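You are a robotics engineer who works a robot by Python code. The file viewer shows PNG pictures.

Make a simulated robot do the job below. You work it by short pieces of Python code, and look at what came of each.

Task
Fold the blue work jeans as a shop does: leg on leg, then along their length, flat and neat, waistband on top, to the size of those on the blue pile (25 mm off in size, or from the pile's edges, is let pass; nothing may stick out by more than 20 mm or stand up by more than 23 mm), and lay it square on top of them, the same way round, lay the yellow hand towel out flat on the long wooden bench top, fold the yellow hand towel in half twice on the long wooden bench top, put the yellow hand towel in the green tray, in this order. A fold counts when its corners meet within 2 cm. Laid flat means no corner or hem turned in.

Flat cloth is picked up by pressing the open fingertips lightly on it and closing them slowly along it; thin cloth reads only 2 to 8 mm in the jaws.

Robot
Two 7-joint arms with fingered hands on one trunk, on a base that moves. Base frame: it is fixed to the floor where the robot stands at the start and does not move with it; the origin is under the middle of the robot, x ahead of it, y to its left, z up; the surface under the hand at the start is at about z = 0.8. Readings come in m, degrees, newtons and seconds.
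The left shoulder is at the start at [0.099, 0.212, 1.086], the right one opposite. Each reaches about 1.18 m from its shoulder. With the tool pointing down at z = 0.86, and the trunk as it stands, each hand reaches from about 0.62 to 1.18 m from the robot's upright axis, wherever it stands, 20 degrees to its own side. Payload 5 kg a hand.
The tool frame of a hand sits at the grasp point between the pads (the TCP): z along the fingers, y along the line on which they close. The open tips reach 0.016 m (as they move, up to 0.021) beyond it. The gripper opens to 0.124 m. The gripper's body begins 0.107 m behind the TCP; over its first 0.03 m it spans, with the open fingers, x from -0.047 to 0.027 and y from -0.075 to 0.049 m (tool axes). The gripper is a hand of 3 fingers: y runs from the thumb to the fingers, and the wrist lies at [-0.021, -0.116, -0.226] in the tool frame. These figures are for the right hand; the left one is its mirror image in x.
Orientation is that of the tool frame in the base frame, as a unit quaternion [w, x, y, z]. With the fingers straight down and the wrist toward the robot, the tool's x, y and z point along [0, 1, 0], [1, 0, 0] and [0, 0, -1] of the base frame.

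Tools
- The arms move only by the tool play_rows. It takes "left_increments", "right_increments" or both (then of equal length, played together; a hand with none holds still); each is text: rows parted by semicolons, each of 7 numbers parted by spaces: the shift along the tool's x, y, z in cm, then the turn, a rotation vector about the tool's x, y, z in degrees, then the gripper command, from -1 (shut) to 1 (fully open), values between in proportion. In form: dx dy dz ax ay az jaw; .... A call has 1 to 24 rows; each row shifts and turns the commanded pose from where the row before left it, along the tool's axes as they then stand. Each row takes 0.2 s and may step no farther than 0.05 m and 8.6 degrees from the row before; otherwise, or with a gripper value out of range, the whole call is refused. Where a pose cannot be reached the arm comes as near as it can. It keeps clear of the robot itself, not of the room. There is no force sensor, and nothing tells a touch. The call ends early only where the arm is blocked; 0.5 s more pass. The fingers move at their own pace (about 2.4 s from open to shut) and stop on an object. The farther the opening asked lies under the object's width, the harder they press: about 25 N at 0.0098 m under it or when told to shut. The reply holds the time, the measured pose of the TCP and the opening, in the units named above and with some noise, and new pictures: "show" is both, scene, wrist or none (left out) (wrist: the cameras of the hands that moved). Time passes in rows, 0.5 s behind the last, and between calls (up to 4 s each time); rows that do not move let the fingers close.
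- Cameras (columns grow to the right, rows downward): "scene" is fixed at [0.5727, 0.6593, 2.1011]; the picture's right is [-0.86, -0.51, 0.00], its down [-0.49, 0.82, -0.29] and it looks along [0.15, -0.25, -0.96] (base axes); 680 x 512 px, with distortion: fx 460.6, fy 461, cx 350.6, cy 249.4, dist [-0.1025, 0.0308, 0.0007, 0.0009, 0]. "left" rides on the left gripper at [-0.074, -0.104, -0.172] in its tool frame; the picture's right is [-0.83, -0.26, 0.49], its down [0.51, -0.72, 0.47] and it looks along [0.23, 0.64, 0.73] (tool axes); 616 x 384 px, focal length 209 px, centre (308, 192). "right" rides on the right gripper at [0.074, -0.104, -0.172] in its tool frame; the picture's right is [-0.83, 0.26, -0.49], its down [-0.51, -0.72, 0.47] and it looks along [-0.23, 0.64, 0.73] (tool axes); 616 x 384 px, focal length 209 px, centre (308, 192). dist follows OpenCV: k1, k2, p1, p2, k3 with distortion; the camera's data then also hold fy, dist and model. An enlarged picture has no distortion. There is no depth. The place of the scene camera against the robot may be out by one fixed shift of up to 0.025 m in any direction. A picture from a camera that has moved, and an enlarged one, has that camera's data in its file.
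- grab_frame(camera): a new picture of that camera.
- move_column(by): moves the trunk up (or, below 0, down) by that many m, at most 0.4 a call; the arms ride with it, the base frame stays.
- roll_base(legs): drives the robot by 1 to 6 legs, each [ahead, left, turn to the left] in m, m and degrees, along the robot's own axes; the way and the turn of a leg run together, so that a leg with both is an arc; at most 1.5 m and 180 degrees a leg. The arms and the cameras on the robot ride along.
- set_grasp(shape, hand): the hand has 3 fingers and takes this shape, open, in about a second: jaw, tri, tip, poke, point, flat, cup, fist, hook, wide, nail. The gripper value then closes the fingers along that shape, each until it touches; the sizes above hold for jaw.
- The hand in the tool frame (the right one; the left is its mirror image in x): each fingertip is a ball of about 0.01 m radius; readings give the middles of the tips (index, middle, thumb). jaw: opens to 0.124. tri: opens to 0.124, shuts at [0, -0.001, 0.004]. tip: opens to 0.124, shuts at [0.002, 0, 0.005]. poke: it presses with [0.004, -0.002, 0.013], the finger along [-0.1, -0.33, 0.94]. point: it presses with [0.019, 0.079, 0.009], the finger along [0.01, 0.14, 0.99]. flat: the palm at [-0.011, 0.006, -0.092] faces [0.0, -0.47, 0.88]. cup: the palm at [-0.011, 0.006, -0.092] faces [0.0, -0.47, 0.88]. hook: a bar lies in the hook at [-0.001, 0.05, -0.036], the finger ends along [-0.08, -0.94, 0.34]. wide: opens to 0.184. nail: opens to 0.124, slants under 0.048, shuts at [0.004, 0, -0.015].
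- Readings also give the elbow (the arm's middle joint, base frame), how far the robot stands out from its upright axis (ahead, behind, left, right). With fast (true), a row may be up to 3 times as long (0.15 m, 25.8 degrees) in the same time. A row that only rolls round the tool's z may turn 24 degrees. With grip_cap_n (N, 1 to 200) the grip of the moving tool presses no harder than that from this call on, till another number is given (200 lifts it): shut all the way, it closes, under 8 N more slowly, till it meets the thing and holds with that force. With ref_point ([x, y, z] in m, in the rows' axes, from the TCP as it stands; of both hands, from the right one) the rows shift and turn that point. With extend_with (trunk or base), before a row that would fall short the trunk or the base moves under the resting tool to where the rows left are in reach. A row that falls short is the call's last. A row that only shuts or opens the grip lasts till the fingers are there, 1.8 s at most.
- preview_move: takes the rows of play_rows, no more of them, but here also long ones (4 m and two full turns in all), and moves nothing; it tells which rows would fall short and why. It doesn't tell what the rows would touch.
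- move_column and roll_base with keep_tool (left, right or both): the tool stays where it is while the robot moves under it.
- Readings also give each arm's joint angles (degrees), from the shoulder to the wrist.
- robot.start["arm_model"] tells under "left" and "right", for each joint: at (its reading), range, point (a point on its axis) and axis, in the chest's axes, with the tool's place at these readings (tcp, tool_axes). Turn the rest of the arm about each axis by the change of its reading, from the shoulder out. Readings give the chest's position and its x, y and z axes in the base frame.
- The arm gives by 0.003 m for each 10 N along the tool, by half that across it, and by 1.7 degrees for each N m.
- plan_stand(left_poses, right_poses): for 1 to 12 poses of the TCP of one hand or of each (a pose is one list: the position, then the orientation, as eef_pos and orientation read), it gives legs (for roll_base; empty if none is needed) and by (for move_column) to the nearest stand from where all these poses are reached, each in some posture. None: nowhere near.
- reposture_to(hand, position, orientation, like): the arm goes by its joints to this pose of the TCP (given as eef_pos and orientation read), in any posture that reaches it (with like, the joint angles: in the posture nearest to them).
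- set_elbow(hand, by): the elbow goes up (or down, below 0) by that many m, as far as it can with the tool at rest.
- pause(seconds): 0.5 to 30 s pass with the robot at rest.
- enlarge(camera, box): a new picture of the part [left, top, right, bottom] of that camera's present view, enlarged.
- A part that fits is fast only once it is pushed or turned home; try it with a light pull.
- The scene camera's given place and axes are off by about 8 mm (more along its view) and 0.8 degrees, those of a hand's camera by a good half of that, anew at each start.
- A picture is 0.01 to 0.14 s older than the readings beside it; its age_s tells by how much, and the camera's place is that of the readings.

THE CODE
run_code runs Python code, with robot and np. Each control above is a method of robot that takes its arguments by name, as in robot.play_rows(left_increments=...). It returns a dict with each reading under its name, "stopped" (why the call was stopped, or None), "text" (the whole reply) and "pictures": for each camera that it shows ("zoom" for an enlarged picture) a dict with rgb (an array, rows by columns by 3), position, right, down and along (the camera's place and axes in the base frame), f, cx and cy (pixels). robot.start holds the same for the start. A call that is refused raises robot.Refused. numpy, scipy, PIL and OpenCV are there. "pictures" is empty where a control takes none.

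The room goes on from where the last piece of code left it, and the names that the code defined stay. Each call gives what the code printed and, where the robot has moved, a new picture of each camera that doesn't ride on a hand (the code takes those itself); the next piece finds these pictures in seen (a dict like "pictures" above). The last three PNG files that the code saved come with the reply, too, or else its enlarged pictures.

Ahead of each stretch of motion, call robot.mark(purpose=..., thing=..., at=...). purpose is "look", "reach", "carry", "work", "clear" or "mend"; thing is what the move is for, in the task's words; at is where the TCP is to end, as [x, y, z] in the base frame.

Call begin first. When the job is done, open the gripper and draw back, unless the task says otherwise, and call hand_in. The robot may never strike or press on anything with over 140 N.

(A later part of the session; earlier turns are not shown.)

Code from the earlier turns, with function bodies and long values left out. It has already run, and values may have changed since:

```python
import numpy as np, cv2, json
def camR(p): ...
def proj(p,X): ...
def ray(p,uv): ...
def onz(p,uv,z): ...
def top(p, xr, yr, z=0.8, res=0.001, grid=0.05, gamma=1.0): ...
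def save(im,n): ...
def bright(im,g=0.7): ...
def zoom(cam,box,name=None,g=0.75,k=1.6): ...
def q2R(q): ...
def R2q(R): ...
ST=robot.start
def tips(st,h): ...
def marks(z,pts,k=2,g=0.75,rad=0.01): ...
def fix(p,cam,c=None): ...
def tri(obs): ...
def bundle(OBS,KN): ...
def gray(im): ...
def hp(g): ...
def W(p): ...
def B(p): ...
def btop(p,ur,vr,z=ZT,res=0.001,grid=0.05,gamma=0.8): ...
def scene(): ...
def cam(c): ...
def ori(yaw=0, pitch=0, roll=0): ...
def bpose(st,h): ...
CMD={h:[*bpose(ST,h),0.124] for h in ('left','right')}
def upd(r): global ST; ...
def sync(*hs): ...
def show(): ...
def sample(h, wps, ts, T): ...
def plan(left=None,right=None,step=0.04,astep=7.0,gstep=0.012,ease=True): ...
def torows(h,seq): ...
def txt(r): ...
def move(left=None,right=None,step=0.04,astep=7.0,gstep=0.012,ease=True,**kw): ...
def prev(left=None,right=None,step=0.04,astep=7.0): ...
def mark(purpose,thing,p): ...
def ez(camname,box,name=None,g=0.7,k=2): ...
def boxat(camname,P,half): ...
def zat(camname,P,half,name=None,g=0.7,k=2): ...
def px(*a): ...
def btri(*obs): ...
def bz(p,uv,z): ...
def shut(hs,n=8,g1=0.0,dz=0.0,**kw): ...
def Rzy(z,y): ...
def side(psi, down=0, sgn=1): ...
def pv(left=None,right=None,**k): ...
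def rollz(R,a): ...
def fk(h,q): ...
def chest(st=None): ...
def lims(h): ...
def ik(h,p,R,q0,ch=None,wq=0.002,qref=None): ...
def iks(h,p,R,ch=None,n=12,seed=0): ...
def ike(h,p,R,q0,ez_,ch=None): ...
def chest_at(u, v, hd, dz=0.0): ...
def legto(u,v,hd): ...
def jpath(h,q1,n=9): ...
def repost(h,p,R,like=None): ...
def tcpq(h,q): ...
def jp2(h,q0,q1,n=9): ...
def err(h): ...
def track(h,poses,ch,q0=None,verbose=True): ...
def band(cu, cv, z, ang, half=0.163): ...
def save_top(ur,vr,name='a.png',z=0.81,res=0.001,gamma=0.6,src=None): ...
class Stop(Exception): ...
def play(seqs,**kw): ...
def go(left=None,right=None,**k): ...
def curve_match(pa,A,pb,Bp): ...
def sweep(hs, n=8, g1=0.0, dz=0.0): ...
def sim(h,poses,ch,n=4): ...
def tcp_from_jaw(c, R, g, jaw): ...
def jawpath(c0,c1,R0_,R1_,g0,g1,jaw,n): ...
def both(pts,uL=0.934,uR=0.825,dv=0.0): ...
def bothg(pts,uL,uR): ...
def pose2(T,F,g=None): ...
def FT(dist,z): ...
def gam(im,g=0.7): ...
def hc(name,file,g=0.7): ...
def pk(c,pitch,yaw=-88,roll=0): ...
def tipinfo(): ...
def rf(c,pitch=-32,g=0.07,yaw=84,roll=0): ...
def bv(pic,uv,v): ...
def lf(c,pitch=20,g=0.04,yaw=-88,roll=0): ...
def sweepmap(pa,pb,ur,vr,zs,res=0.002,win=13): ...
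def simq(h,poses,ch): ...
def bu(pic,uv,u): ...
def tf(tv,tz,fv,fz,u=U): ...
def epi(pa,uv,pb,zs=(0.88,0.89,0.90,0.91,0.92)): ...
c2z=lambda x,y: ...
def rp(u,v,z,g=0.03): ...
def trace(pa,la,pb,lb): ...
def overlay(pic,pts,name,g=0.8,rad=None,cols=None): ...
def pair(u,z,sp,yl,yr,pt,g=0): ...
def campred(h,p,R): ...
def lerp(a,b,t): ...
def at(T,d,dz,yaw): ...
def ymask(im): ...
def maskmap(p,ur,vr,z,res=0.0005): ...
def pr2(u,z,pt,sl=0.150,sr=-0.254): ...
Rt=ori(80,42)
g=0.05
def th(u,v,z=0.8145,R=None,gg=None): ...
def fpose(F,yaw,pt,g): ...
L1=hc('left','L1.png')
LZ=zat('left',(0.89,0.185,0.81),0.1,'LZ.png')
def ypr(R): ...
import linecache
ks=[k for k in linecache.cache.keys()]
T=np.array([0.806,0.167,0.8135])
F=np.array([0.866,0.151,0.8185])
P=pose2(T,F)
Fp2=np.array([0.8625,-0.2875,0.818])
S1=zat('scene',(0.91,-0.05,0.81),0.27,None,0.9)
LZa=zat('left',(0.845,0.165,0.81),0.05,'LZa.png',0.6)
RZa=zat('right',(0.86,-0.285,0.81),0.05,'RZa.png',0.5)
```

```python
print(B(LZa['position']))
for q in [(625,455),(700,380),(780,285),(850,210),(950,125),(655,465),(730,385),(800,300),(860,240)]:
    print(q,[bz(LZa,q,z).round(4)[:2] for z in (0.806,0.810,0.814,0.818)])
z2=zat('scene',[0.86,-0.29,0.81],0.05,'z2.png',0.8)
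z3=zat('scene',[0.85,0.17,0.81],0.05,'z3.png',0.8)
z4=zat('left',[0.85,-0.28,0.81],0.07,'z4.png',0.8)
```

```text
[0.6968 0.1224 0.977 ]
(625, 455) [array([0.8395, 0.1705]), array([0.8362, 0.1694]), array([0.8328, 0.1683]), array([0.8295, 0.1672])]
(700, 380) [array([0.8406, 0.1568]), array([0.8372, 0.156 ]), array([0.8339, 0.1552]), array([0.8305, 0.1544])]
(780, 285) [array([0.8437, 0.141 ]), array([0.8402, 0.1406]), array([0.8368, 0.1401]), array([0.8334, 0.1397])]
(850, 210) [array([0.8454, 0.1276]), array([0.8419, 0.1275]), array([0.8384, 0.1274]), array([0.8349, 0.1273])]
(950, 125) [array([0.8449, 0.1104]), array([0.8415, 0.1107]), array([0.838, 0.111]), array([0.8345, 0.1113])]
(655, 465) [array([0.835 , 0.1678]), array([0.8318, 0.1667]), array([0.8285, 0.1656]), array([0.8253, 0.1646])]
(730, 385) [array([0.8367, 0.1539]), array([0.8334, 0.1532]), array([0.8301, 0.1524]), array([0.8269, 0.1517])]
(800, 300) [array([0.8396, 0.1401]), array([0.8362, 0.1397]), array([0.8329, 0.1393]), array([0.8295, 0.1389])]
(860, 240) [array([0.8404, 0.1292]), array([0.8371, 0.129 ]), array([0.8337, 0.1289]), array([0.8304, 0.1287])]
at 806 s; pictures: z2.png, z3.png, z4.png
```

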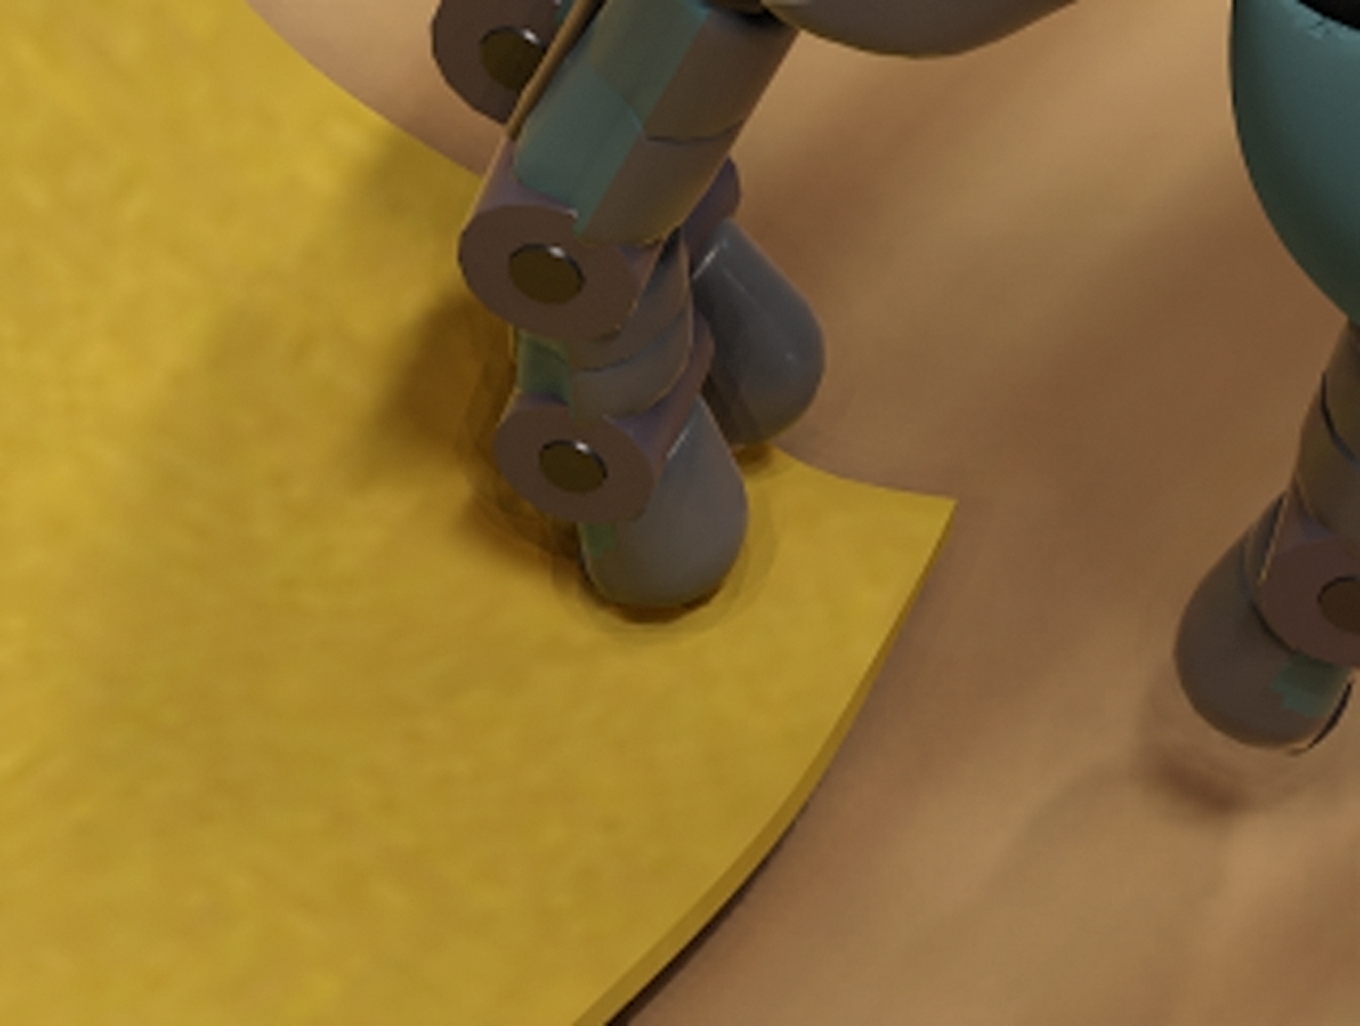

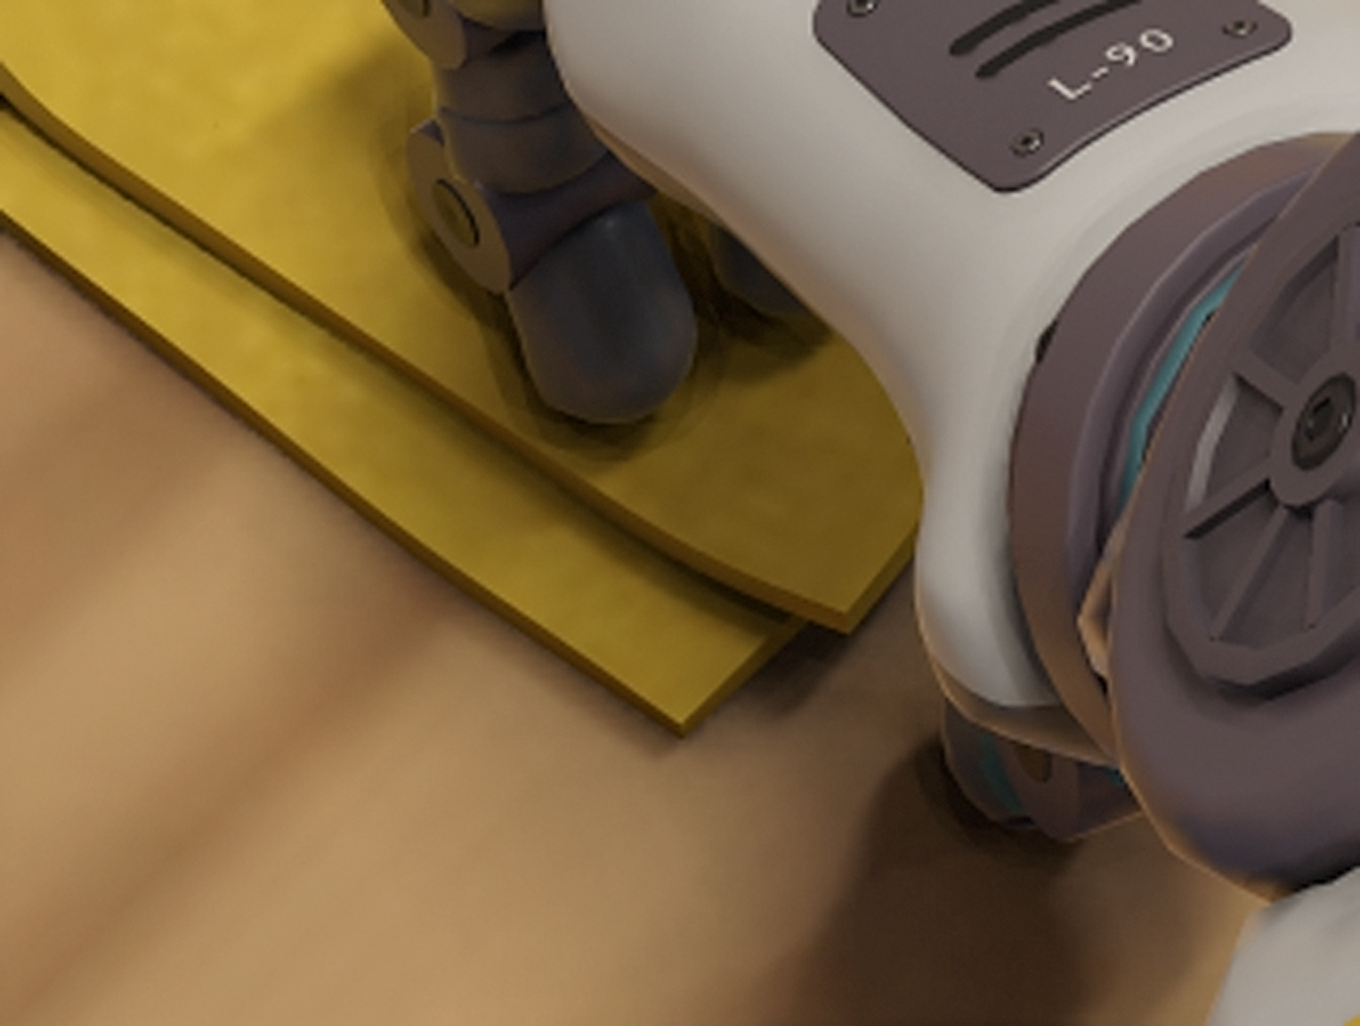

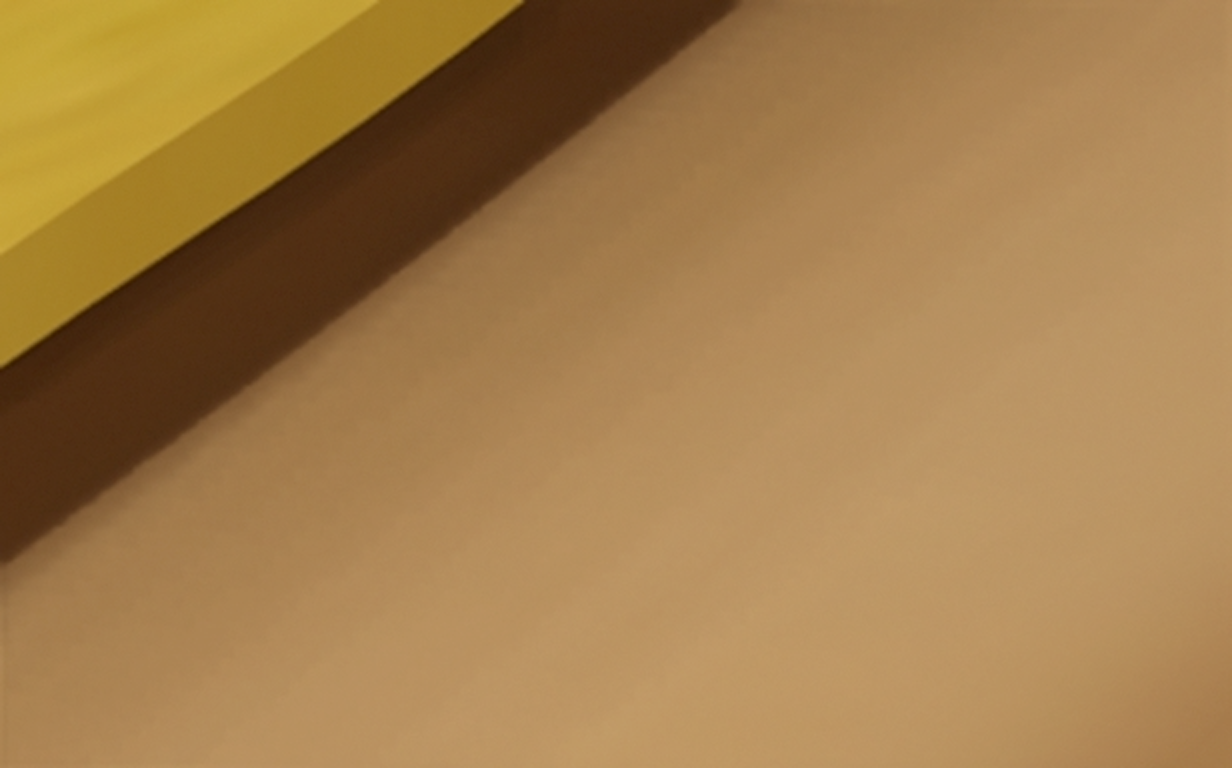

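```python
print('right tip',btri((RZa,(690,642)),(z2,(955,498))))
print('left top',[bz(z3,(848,612),z).round(4) for z in (0.810,0.814,0.818)],'bottom',bz(z3,(683,722),0.8055).round(4))
print('bottom by hand cam',bz(LZ,(798,506),0.8055).round(4), btri((LZ,(798,506)),(z3,(683,722))))
# where the tips project
for h,pic in (('left',z3),('right',z2),('left',LZa),('right',RZa)):
    print(h,[ (2*proj(pic,t)).round(0) for t in tips(ST,h)])
```

```text
right tip (array([ 0.8392, -0.3107,  0.8116]), [array([ 4., -2.]), array([1., 4.])])
left top [array([0.8313, 0.1681, 0.81  ]), array([0.8301, 0.1698, 0.814 ]), array([0.8288, 0.1716, 0.818 ])] bottom [0.8373 0.1881 0.8055]
bottom by hand cam [0.8376 0.1882 0.8055] (array([0.8371, 0.1884, 0.8063]), [array([0., 0.]), array([-1., -1.])])
left [array([761., 253.]), array([573., 347.]), array([1022.,  731.])]
right [array([661., 543.]), array([740., 381.]), array([1268.,  661.])]
left [array([634., 172.]), array([491., 247.]), array([721., 614.])]
right [array([613., 345.]), array([774., 435.]), array([523., 914.])]
at 806 s; pictures: none, as the robot has not moved
```

```python
F=np.array([0.866,0.150,0.8172])
def Tl(u,z): return np.array([u,0.150+(0.866-u)*0.24,z])
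mark('reach','yellow hand towel',[0.855,0.153,0.822])
go(left=[pose2(Tl(0.812,0.8115),F),pose2(Tl(0.8215,0.8113),F)],step=0.003,gstep=0.004,astep=2)
print([B(t).round(4) for t in tips(ST,'left')],err('left'),ST['left']['opening'] if 'left' in ST and 'opening' in ST['left'] else '')
za=zat('scene',[0.85,0.17,0.81],0.05,'za.png',0.8)
zb=zat('left',(0.845,0.16,0.81),0.05,'zb.png',0.6)
```

```text
[array([0.8581, 0.1441, 0.8177]), array([0.8654, 0.1672, 0.8182]), array([0.8325, 0.1578, 0.8166])] [0.0009 0.0004 0.0009]
at 808 s; pictures: scene, za.png, zb.png
```

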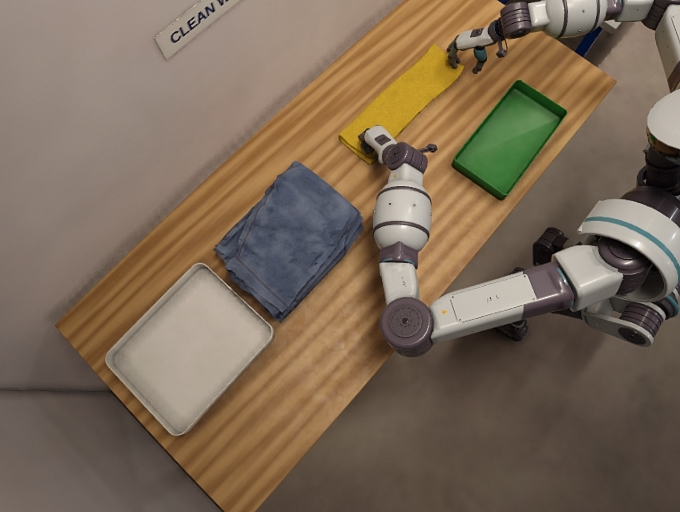

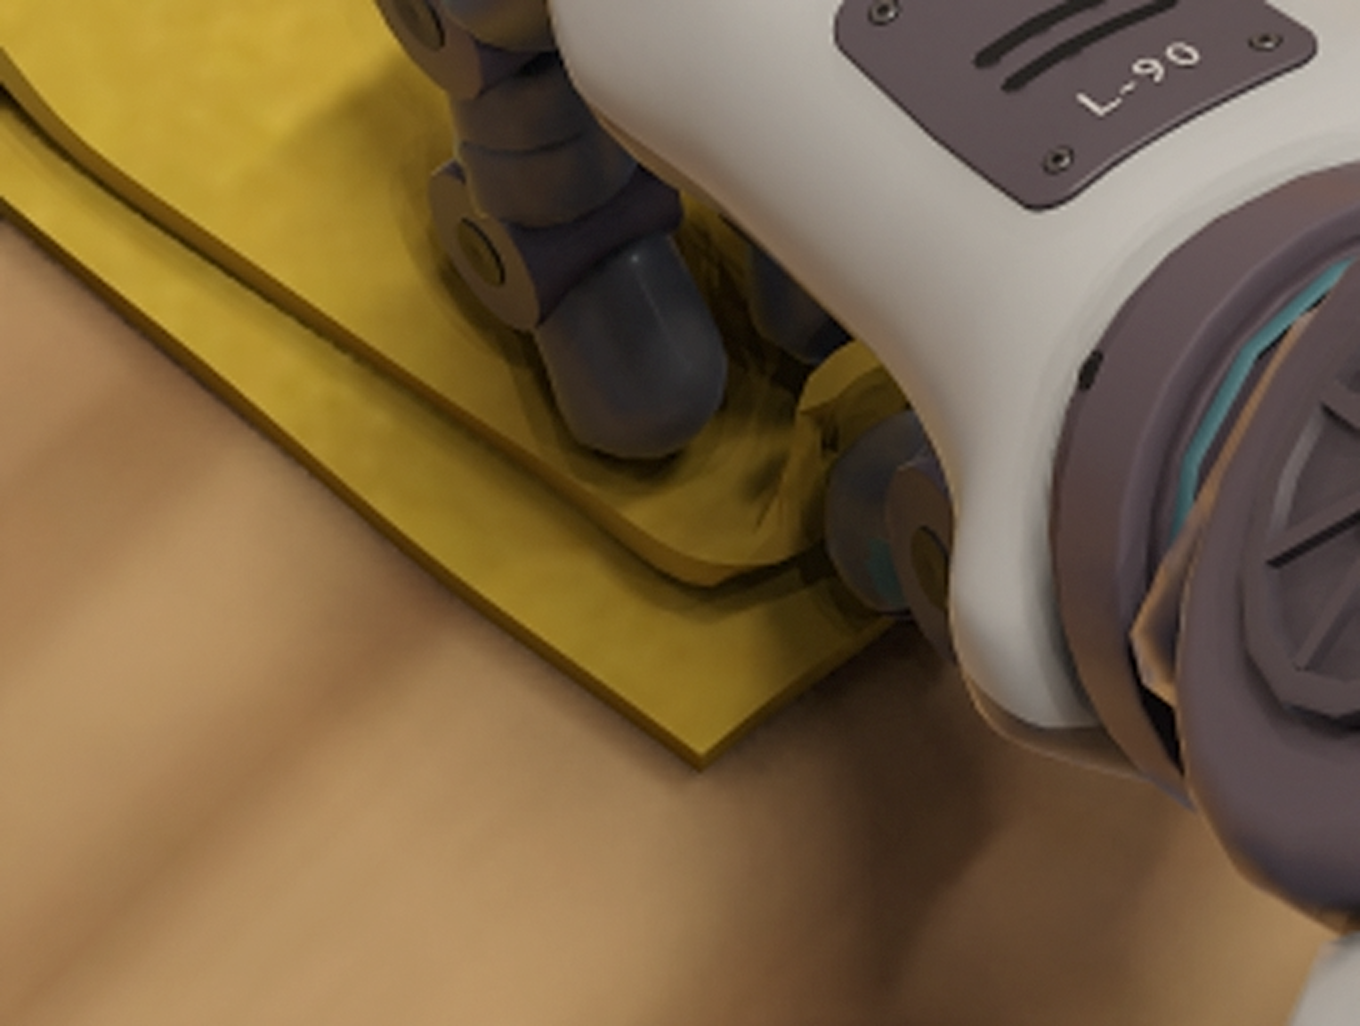

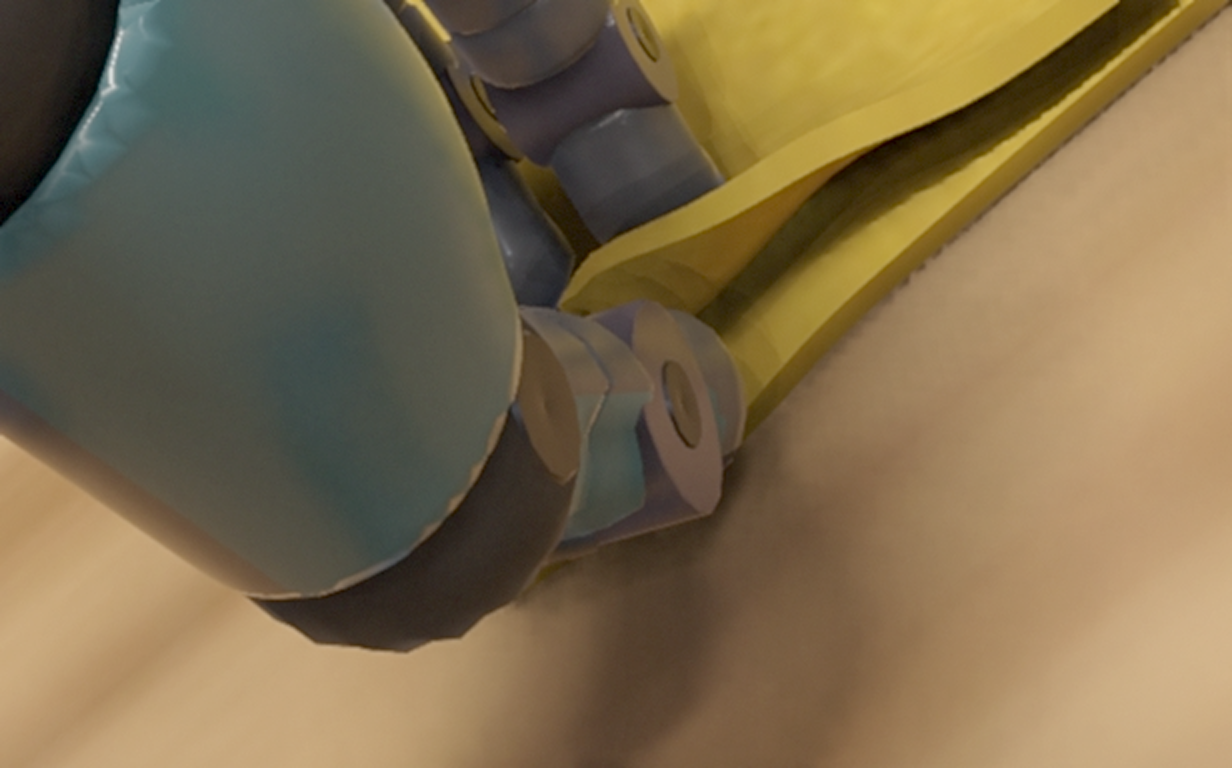

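```python
p,R,g_=CMD['left']; print(p,ypr(R),g_)
play({'left':[(p+[0.001,0,0.001],R,0.004),(p+[0.002,0,0.002],R,0),(p+[0.002,0,0.002],R,0),(p+[0.002,0,0.002],R,0)]})
show()
p,R,g_=CMD['left']; pr_,Rr_,gr_=CMD['right']
mark('work','yellow hand towel',p+[0.004,0.006,0.025])
go(left=[(p+[0.006,0.003,0.022],R,0)],right=[(pr_+[0,0,0.012],Rr_,gr_)],step=0.006)
print([B(t).round(4) for t in tips(ST,'left')],err('left'))
za=zat('scene',[0.85,0.17,0.81],0.05,'za.png',0.8)
zb=zat('left',(0.85,0.15,0.82),0.06,'zb.png',0.6)
zc=zat('right',(0.86,-0.285,0.81),0.05,'zc.png',0.5)
```

```text
[0.8431 0.1555 0.8182] (np.float64(-13.5), np.float64(9.8), array([0.23, 0.97, 0.  ])) 0.025440525406157915
left p [0.8459 0.1561 0.8199] err [ 0.8  0.6 -0.3] ang 0.2 open 0.0091 q [98.6, 59.0, -82.1, 114.7, 37.1, -52.3, 56.3] elb [0.42 0.55 1.08]
right p [ 0.8292 -0.297   0.8252] err [-0.1 -0.6 -1.4] ang 0.1 open 0.0501 q [107.5, 60.0, -87.2, 109.7, 59.7, -59.3, 42.4] elb [ 0.44 -0.66  1.12]
base [ 0.0916 -0.0534] 0.7000000000000011 trunk [-0.374, 0.189] t 809.4 stopped None
[array([0.8615, 0.1478, 0.837 ]), array([0.8627, 0.1717, 0.8382]), array([0.844 , 0.1605, 0.8368])] [-0.0003  0.0009 -0.002 ]
at 811 s; pictures: scene, za.png, zb.png, zc.png
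```

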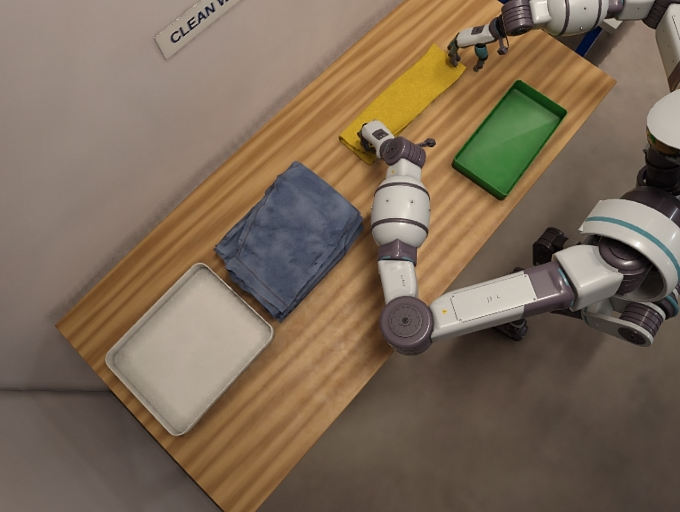

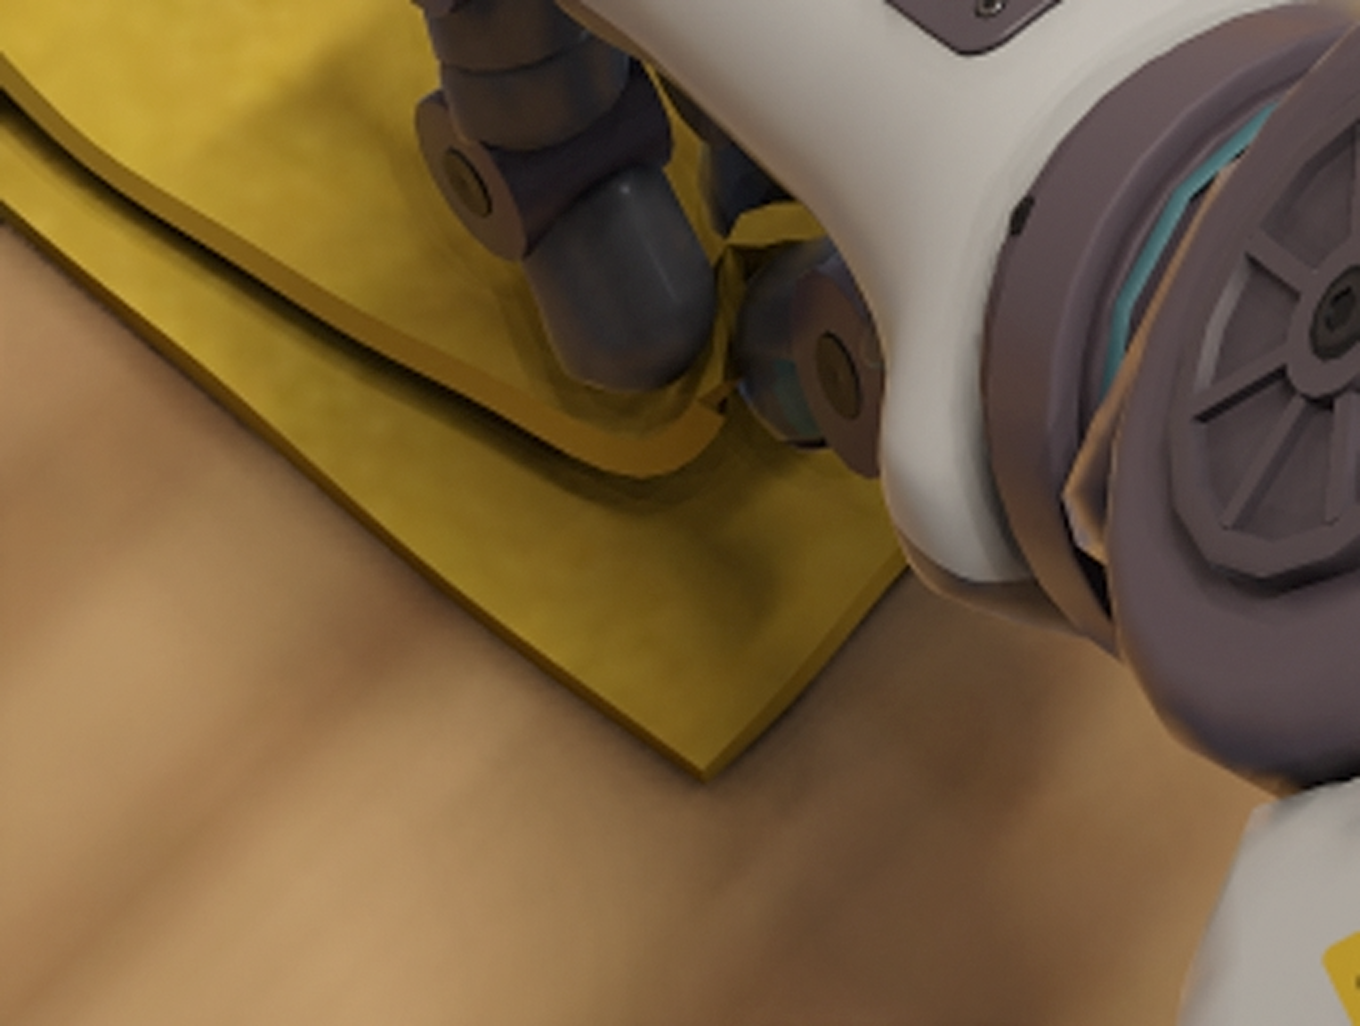

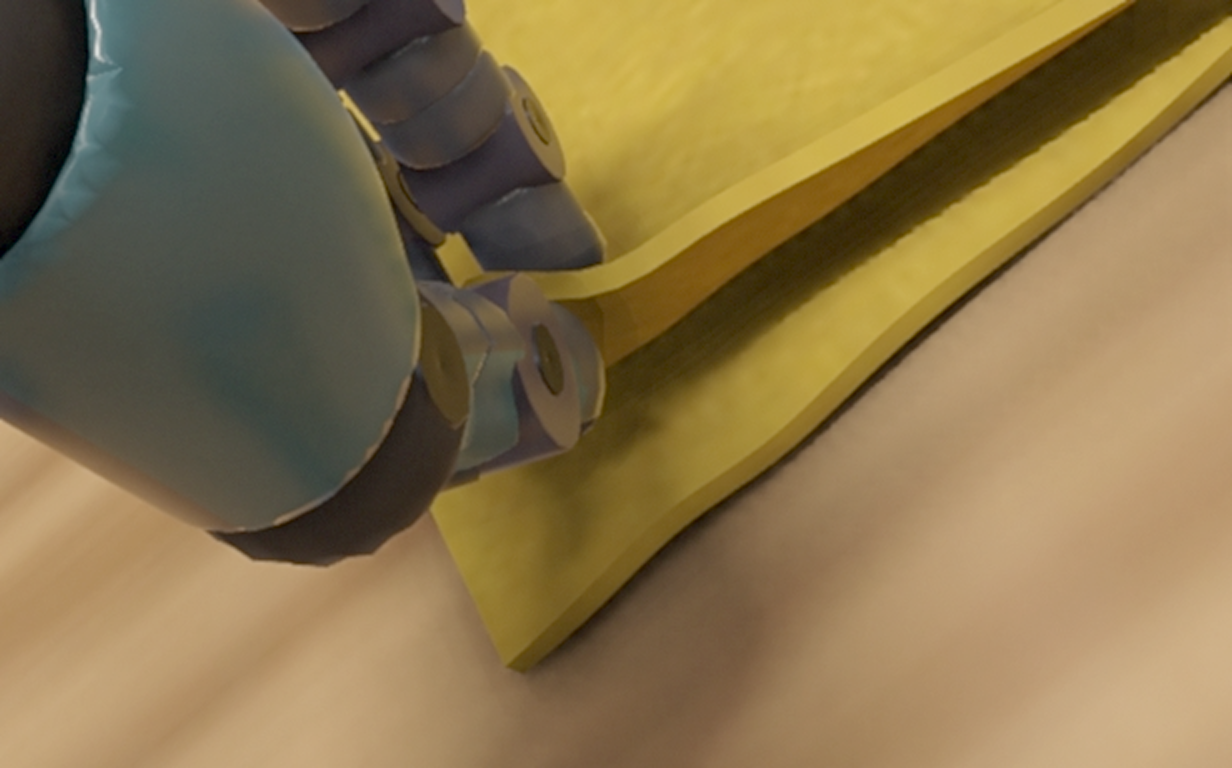

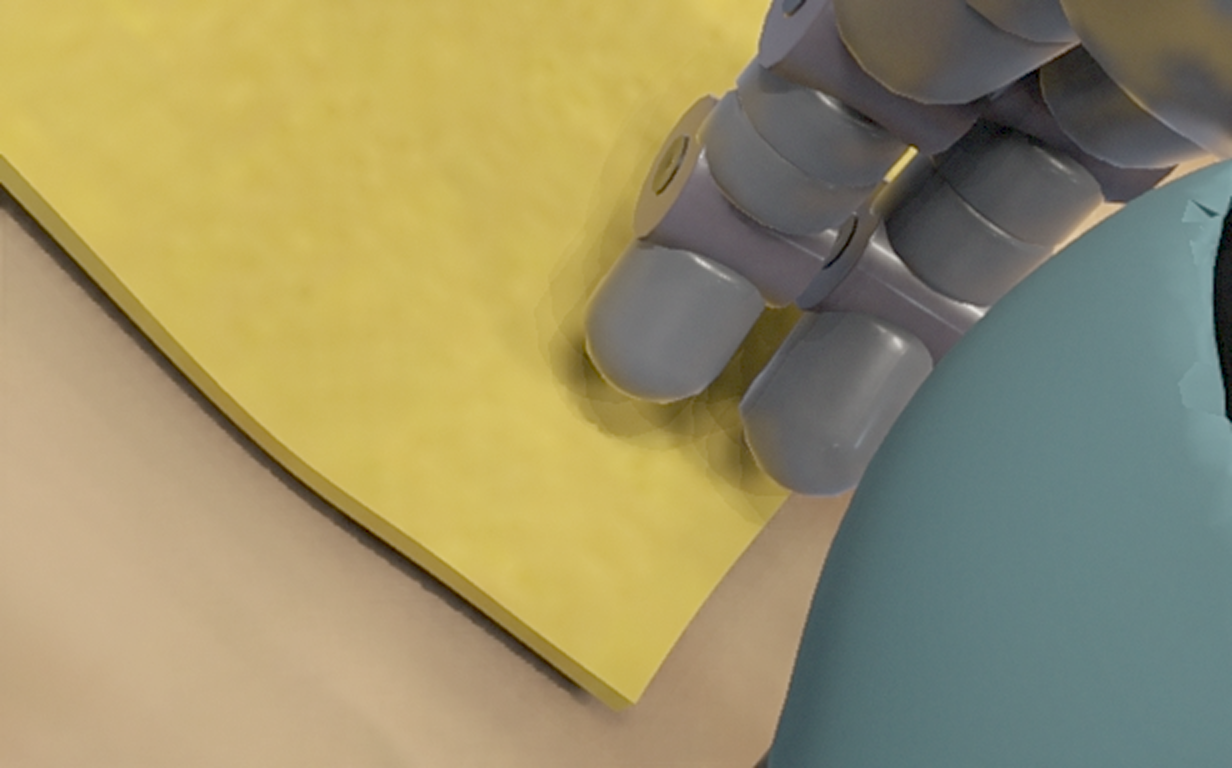

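```python
print('bl',btri((za,(705,770)),(zb,(510,660))),'tr',bz(zc,(635,703),0.809).round(4))
p,R,g_=CMD['left']
go(left=[(p+[0.004,0.008,0.012],R,0),(p+[0.004,0.022,0.016],R,0)],step=0.005)
print([B(t).round(4) for t in tips(ST,'left')],err('left'))
za=zat('scene',[0.87,0.18,0.81],0.08,'za.png',0.8)
zc=zat('right',(0.86,-0.285,0.81),0.05,'zc.png',0.5)
S1=zat('scene',(0.91,-0.05,0.81),0.27,None,0.9)
save(btop(S1,(0.78,1.10),(-0.34,0.26),z=0.81,res=0.0005,gamma=0.9),'top.png')
```

```text
bl (array([0.8329, 0.1903, 0.806 ]), [array([ -5., -13.]), array([ 2., 10.])]) tr [ 0.829  -0.3095  0.809 ]
[array([0.8651, 0.1714, 0.855 ]), array([0.8665, 0.1944, 0.8556]), array([0.8478, 0.1832, 0.8541])] [-0.0005  0.0017 -0.0007]
at 813 s; pictures: scene, za.png, zc.png, top.png
```

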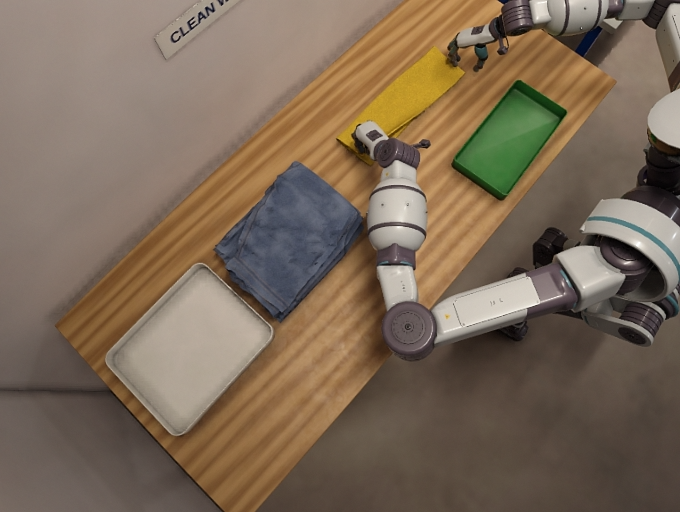

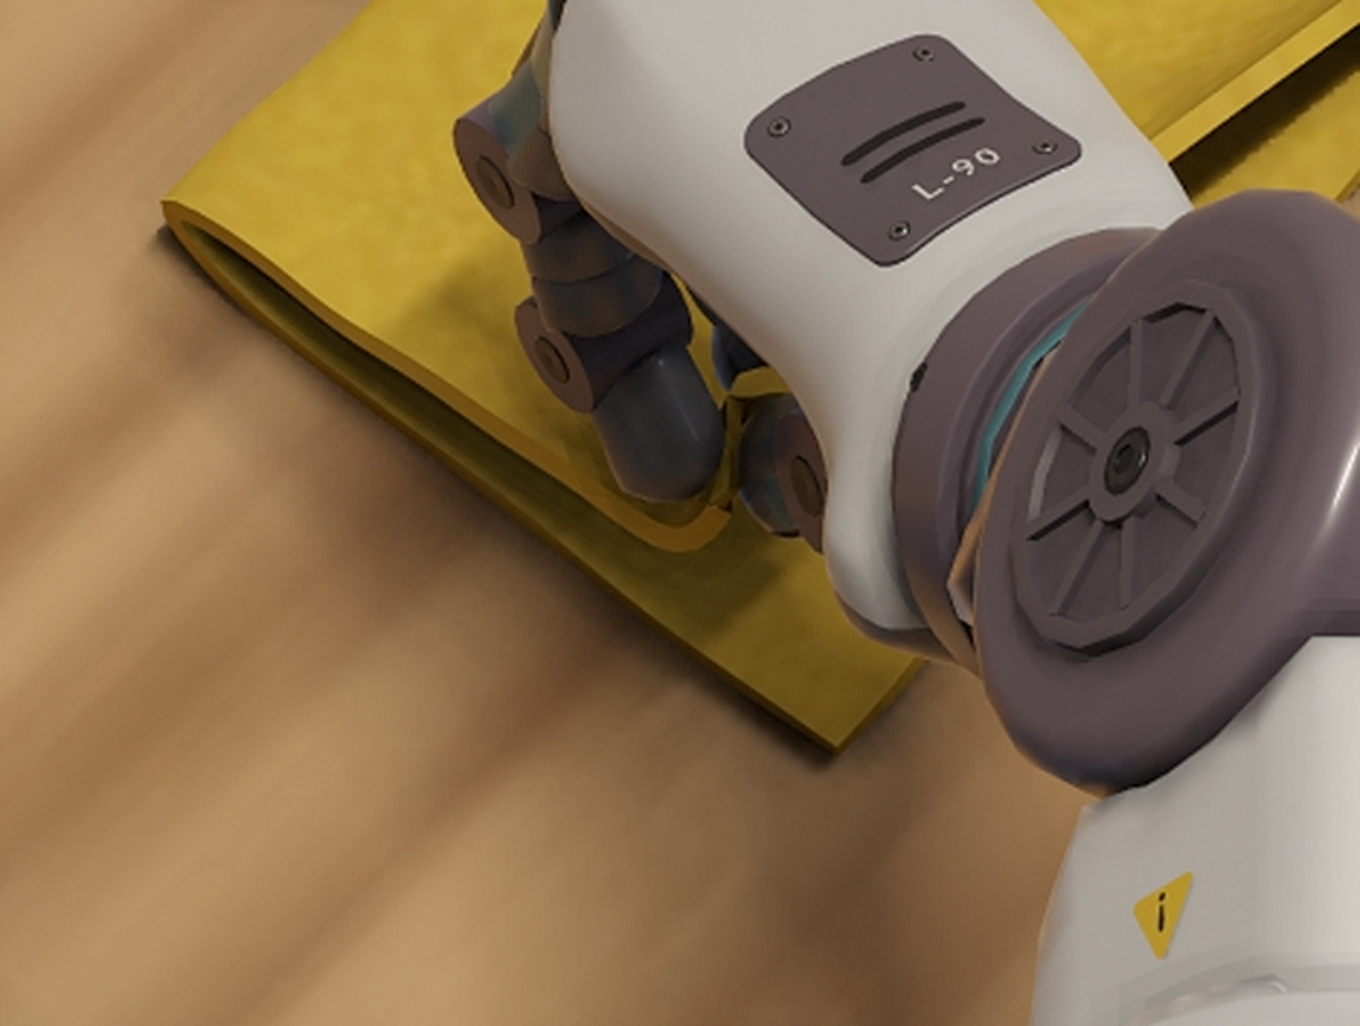

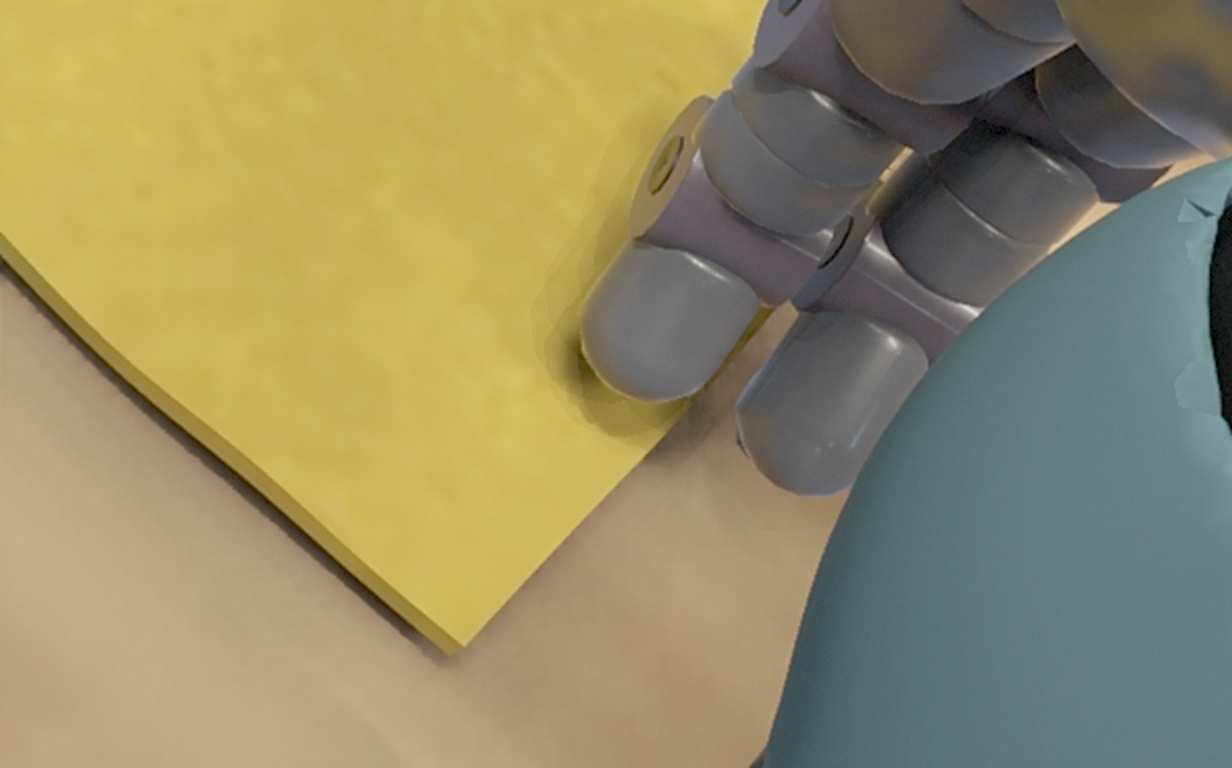

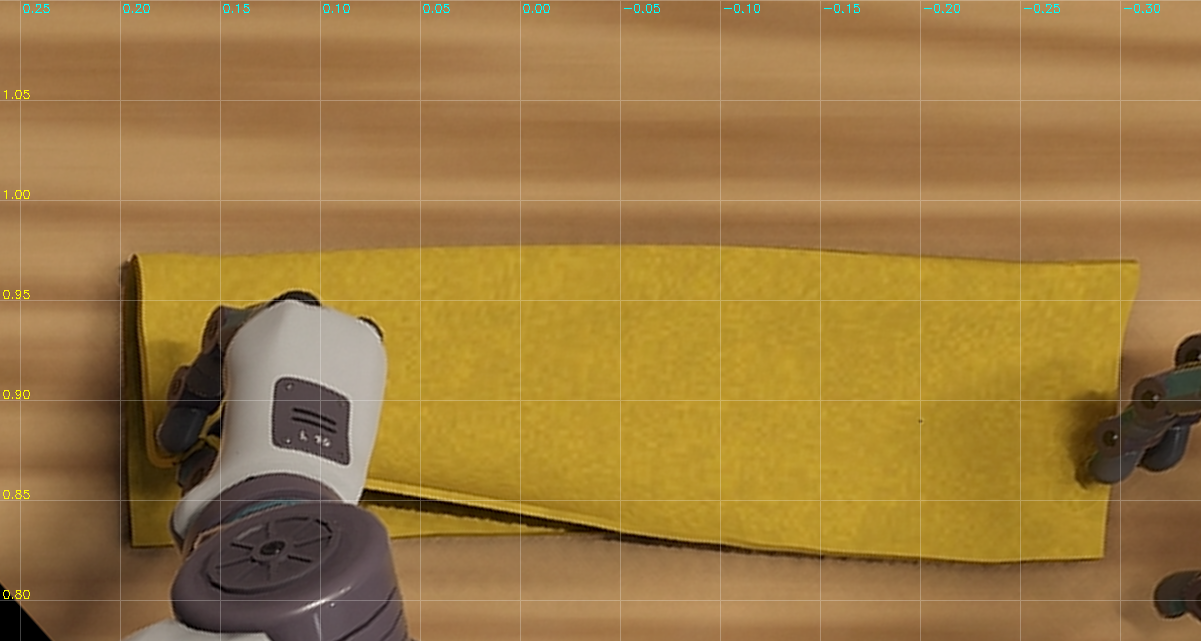

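```python
zb=zat('left',(0.84,0.17,0.81),0.06,'zb.png',0.6)
print('bl scene',bz(za,(838,742),0.8055).round(4),'tr',bz(zc,(465,645),0.809).round(4))
ze=zat('left',(0.83,-0.15,0.81),0.1,'ze.png',0.6)
zf=hc('right','zf.png',0.5)
```

```text
bl scene [0.8285 0.1912 0.8055] tr [ 0.8199 -0.2887  0.809 ]
at 813 s; pictures: zb.png, ze.png, zf.png
```

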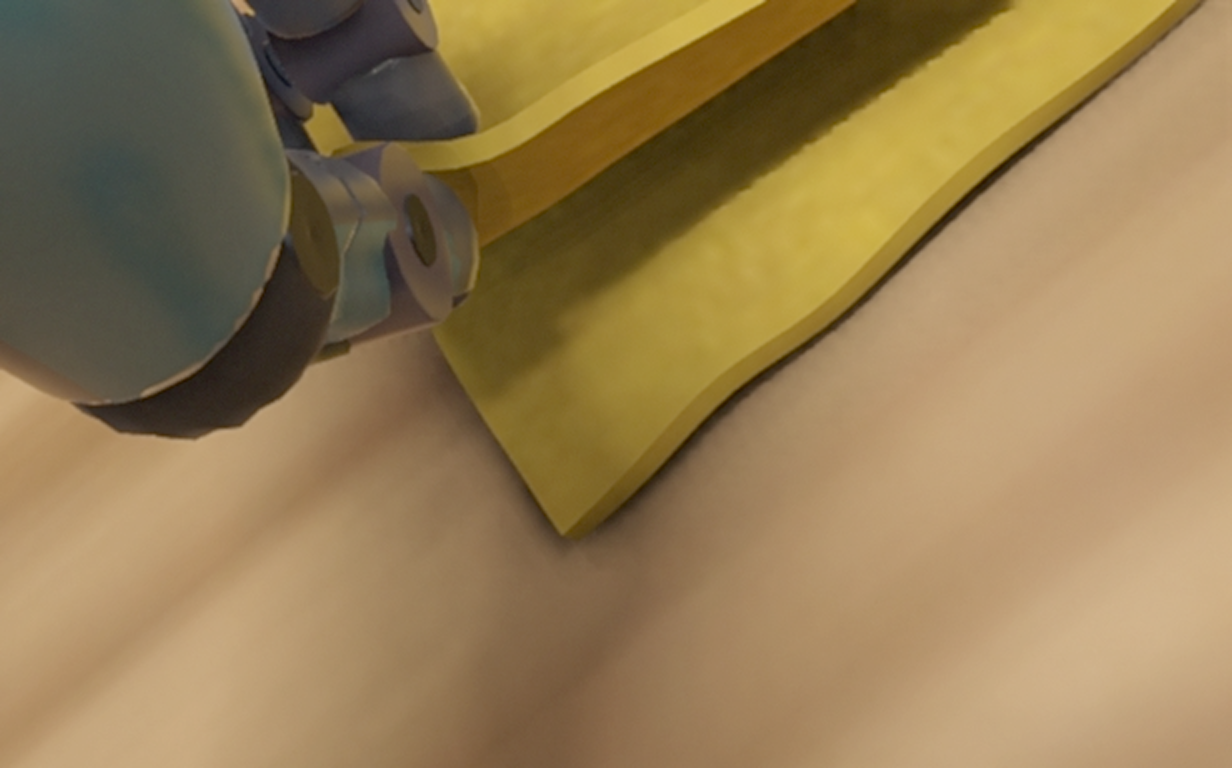

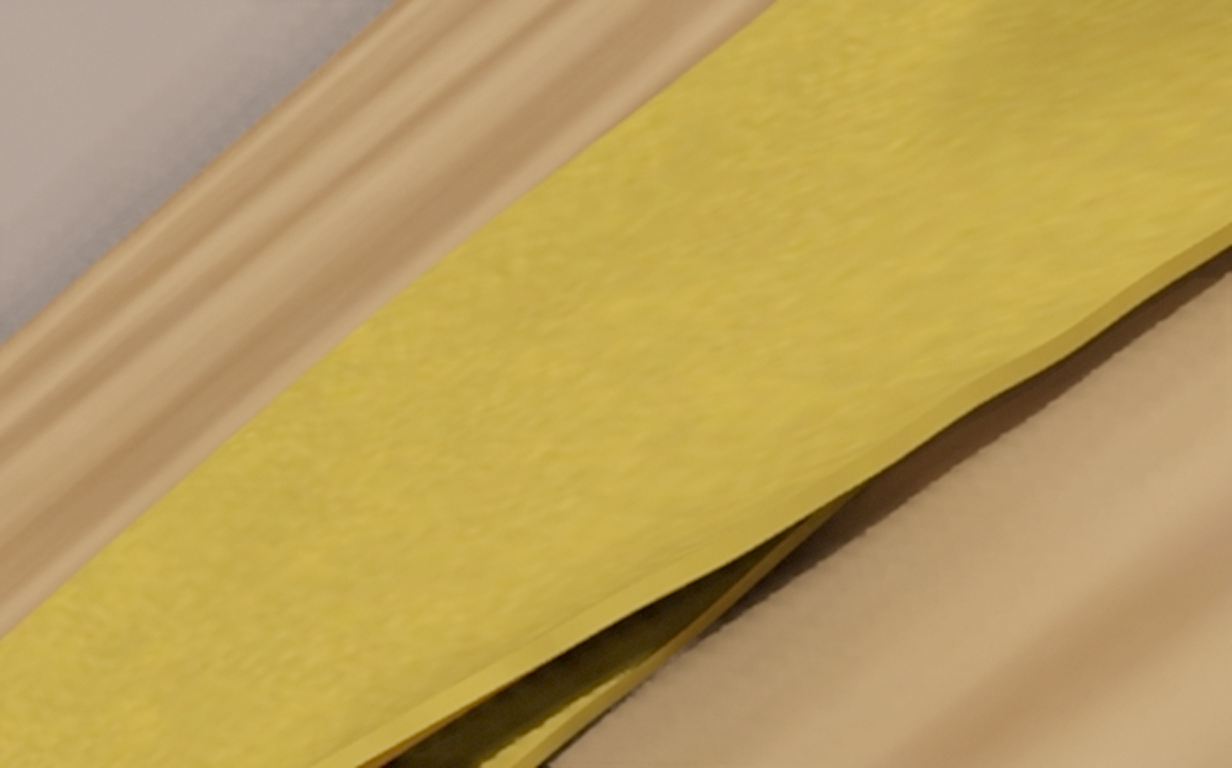

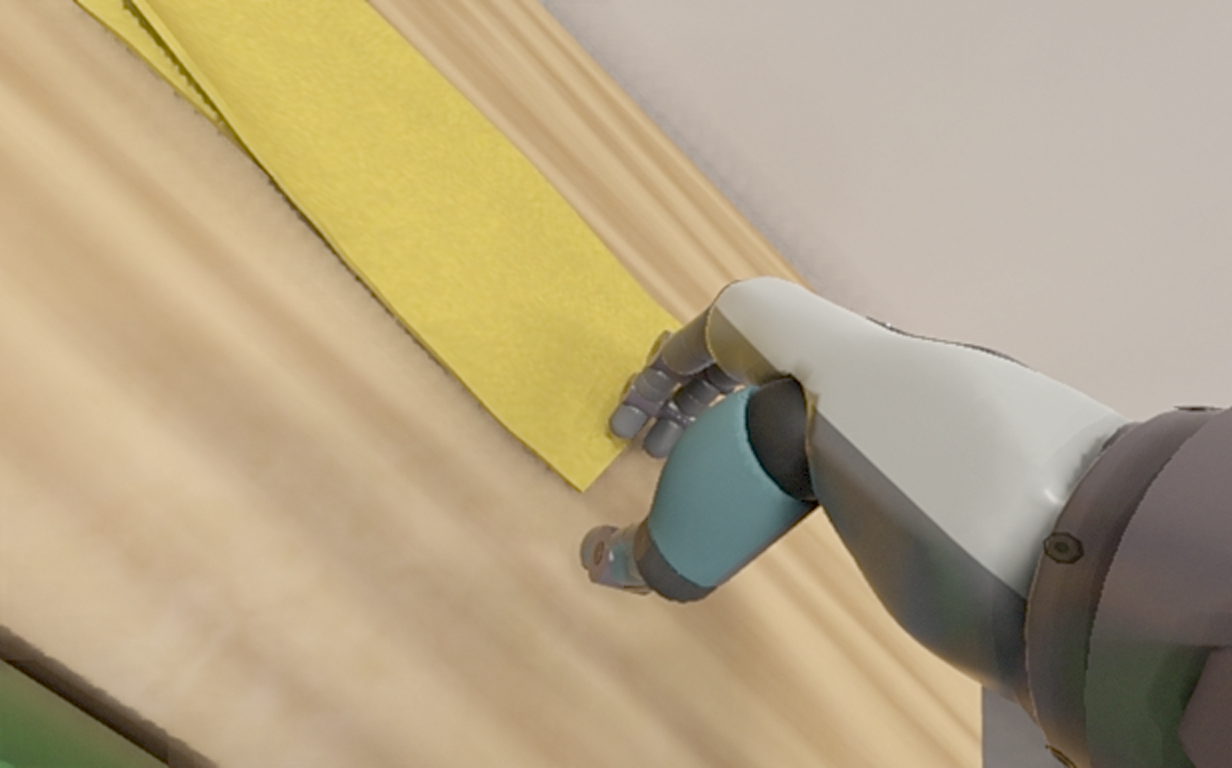

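```python
print('bl',btri((za,(838,742)),(zb,(564,535))))
Fr=np.array([0.853,-0.268,0.8183])
def Tr(u,z): return np.array([u,Fr[1]-(Fr[0]-u)*0.24,z])
P=pose2(Tr(0.793,0.8135),Fr)
mark('reach','yellow hand towel',P[0])
go(right=[(P[0]+[0,-0.003,0.011],P[1],P[2]),P],step=0.008)
print([B(t).round(4) for t in tips(ST,'right')],err('right'))
zc=zat('right',(0.84,-0.275,0.81),0.05,'zc.png',0.5)
z2=zat('scene',[0.84,-0.275,0.81],0.05,'z2.png',0.8)
z4=zat('left',[0.83,-0.27,0.81],0.06,'z4.png',0.7)
```

```text
bl (array([0.829 , 0.1909, 0.8055]), [array([-1., -3.]), array([1., 3.])])
[array([ 0.8516, -0.2598,  0.8171]), array([ 0.8577, -0.2848,  0.8176]), array([ 0.7955, -0.2828,  0.8129])] [ 0.002  -0.0007 -0.0007]
Traceback (most recent call last):
  File "code315", line 10, in <module>
    z4=zat('left',[0.83,-0.27,0.81],0.06,'z4.png',0.7)
  File "code9", line 69, in zat
    def zat(camname,P,half,name=None,g=0.7,k=2): return ez(camname,boxat(camname,P,half),name,g,k)
                                                        ~~^^^^^^^^^^^^^^^^^^^^^^^^^^^^^^^^^^^^^^^^
  File "code9", line 65, in ez
    def ez(camname,box,name=None,g=0.7,k=2): return fix(zoom(camname,box,name,g,k),camname)
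                                                        ~~~~^^^^^^^^^^^^^^^^^^^^^^
  File "code3", line 4, in zoom
    z=robot.enlarge(camera=cam,box=[int(b) for b in box])['pictures']['zoom']
      ~~~~~~~~~~~~~^^^^^^^^^^^^^^^^^^^^^^^^^^^^^^^^^^^^^^
Refused: 640 is not a number from 0 to 616
at 815 s; pictures: scene, zc.png, z2.png
```

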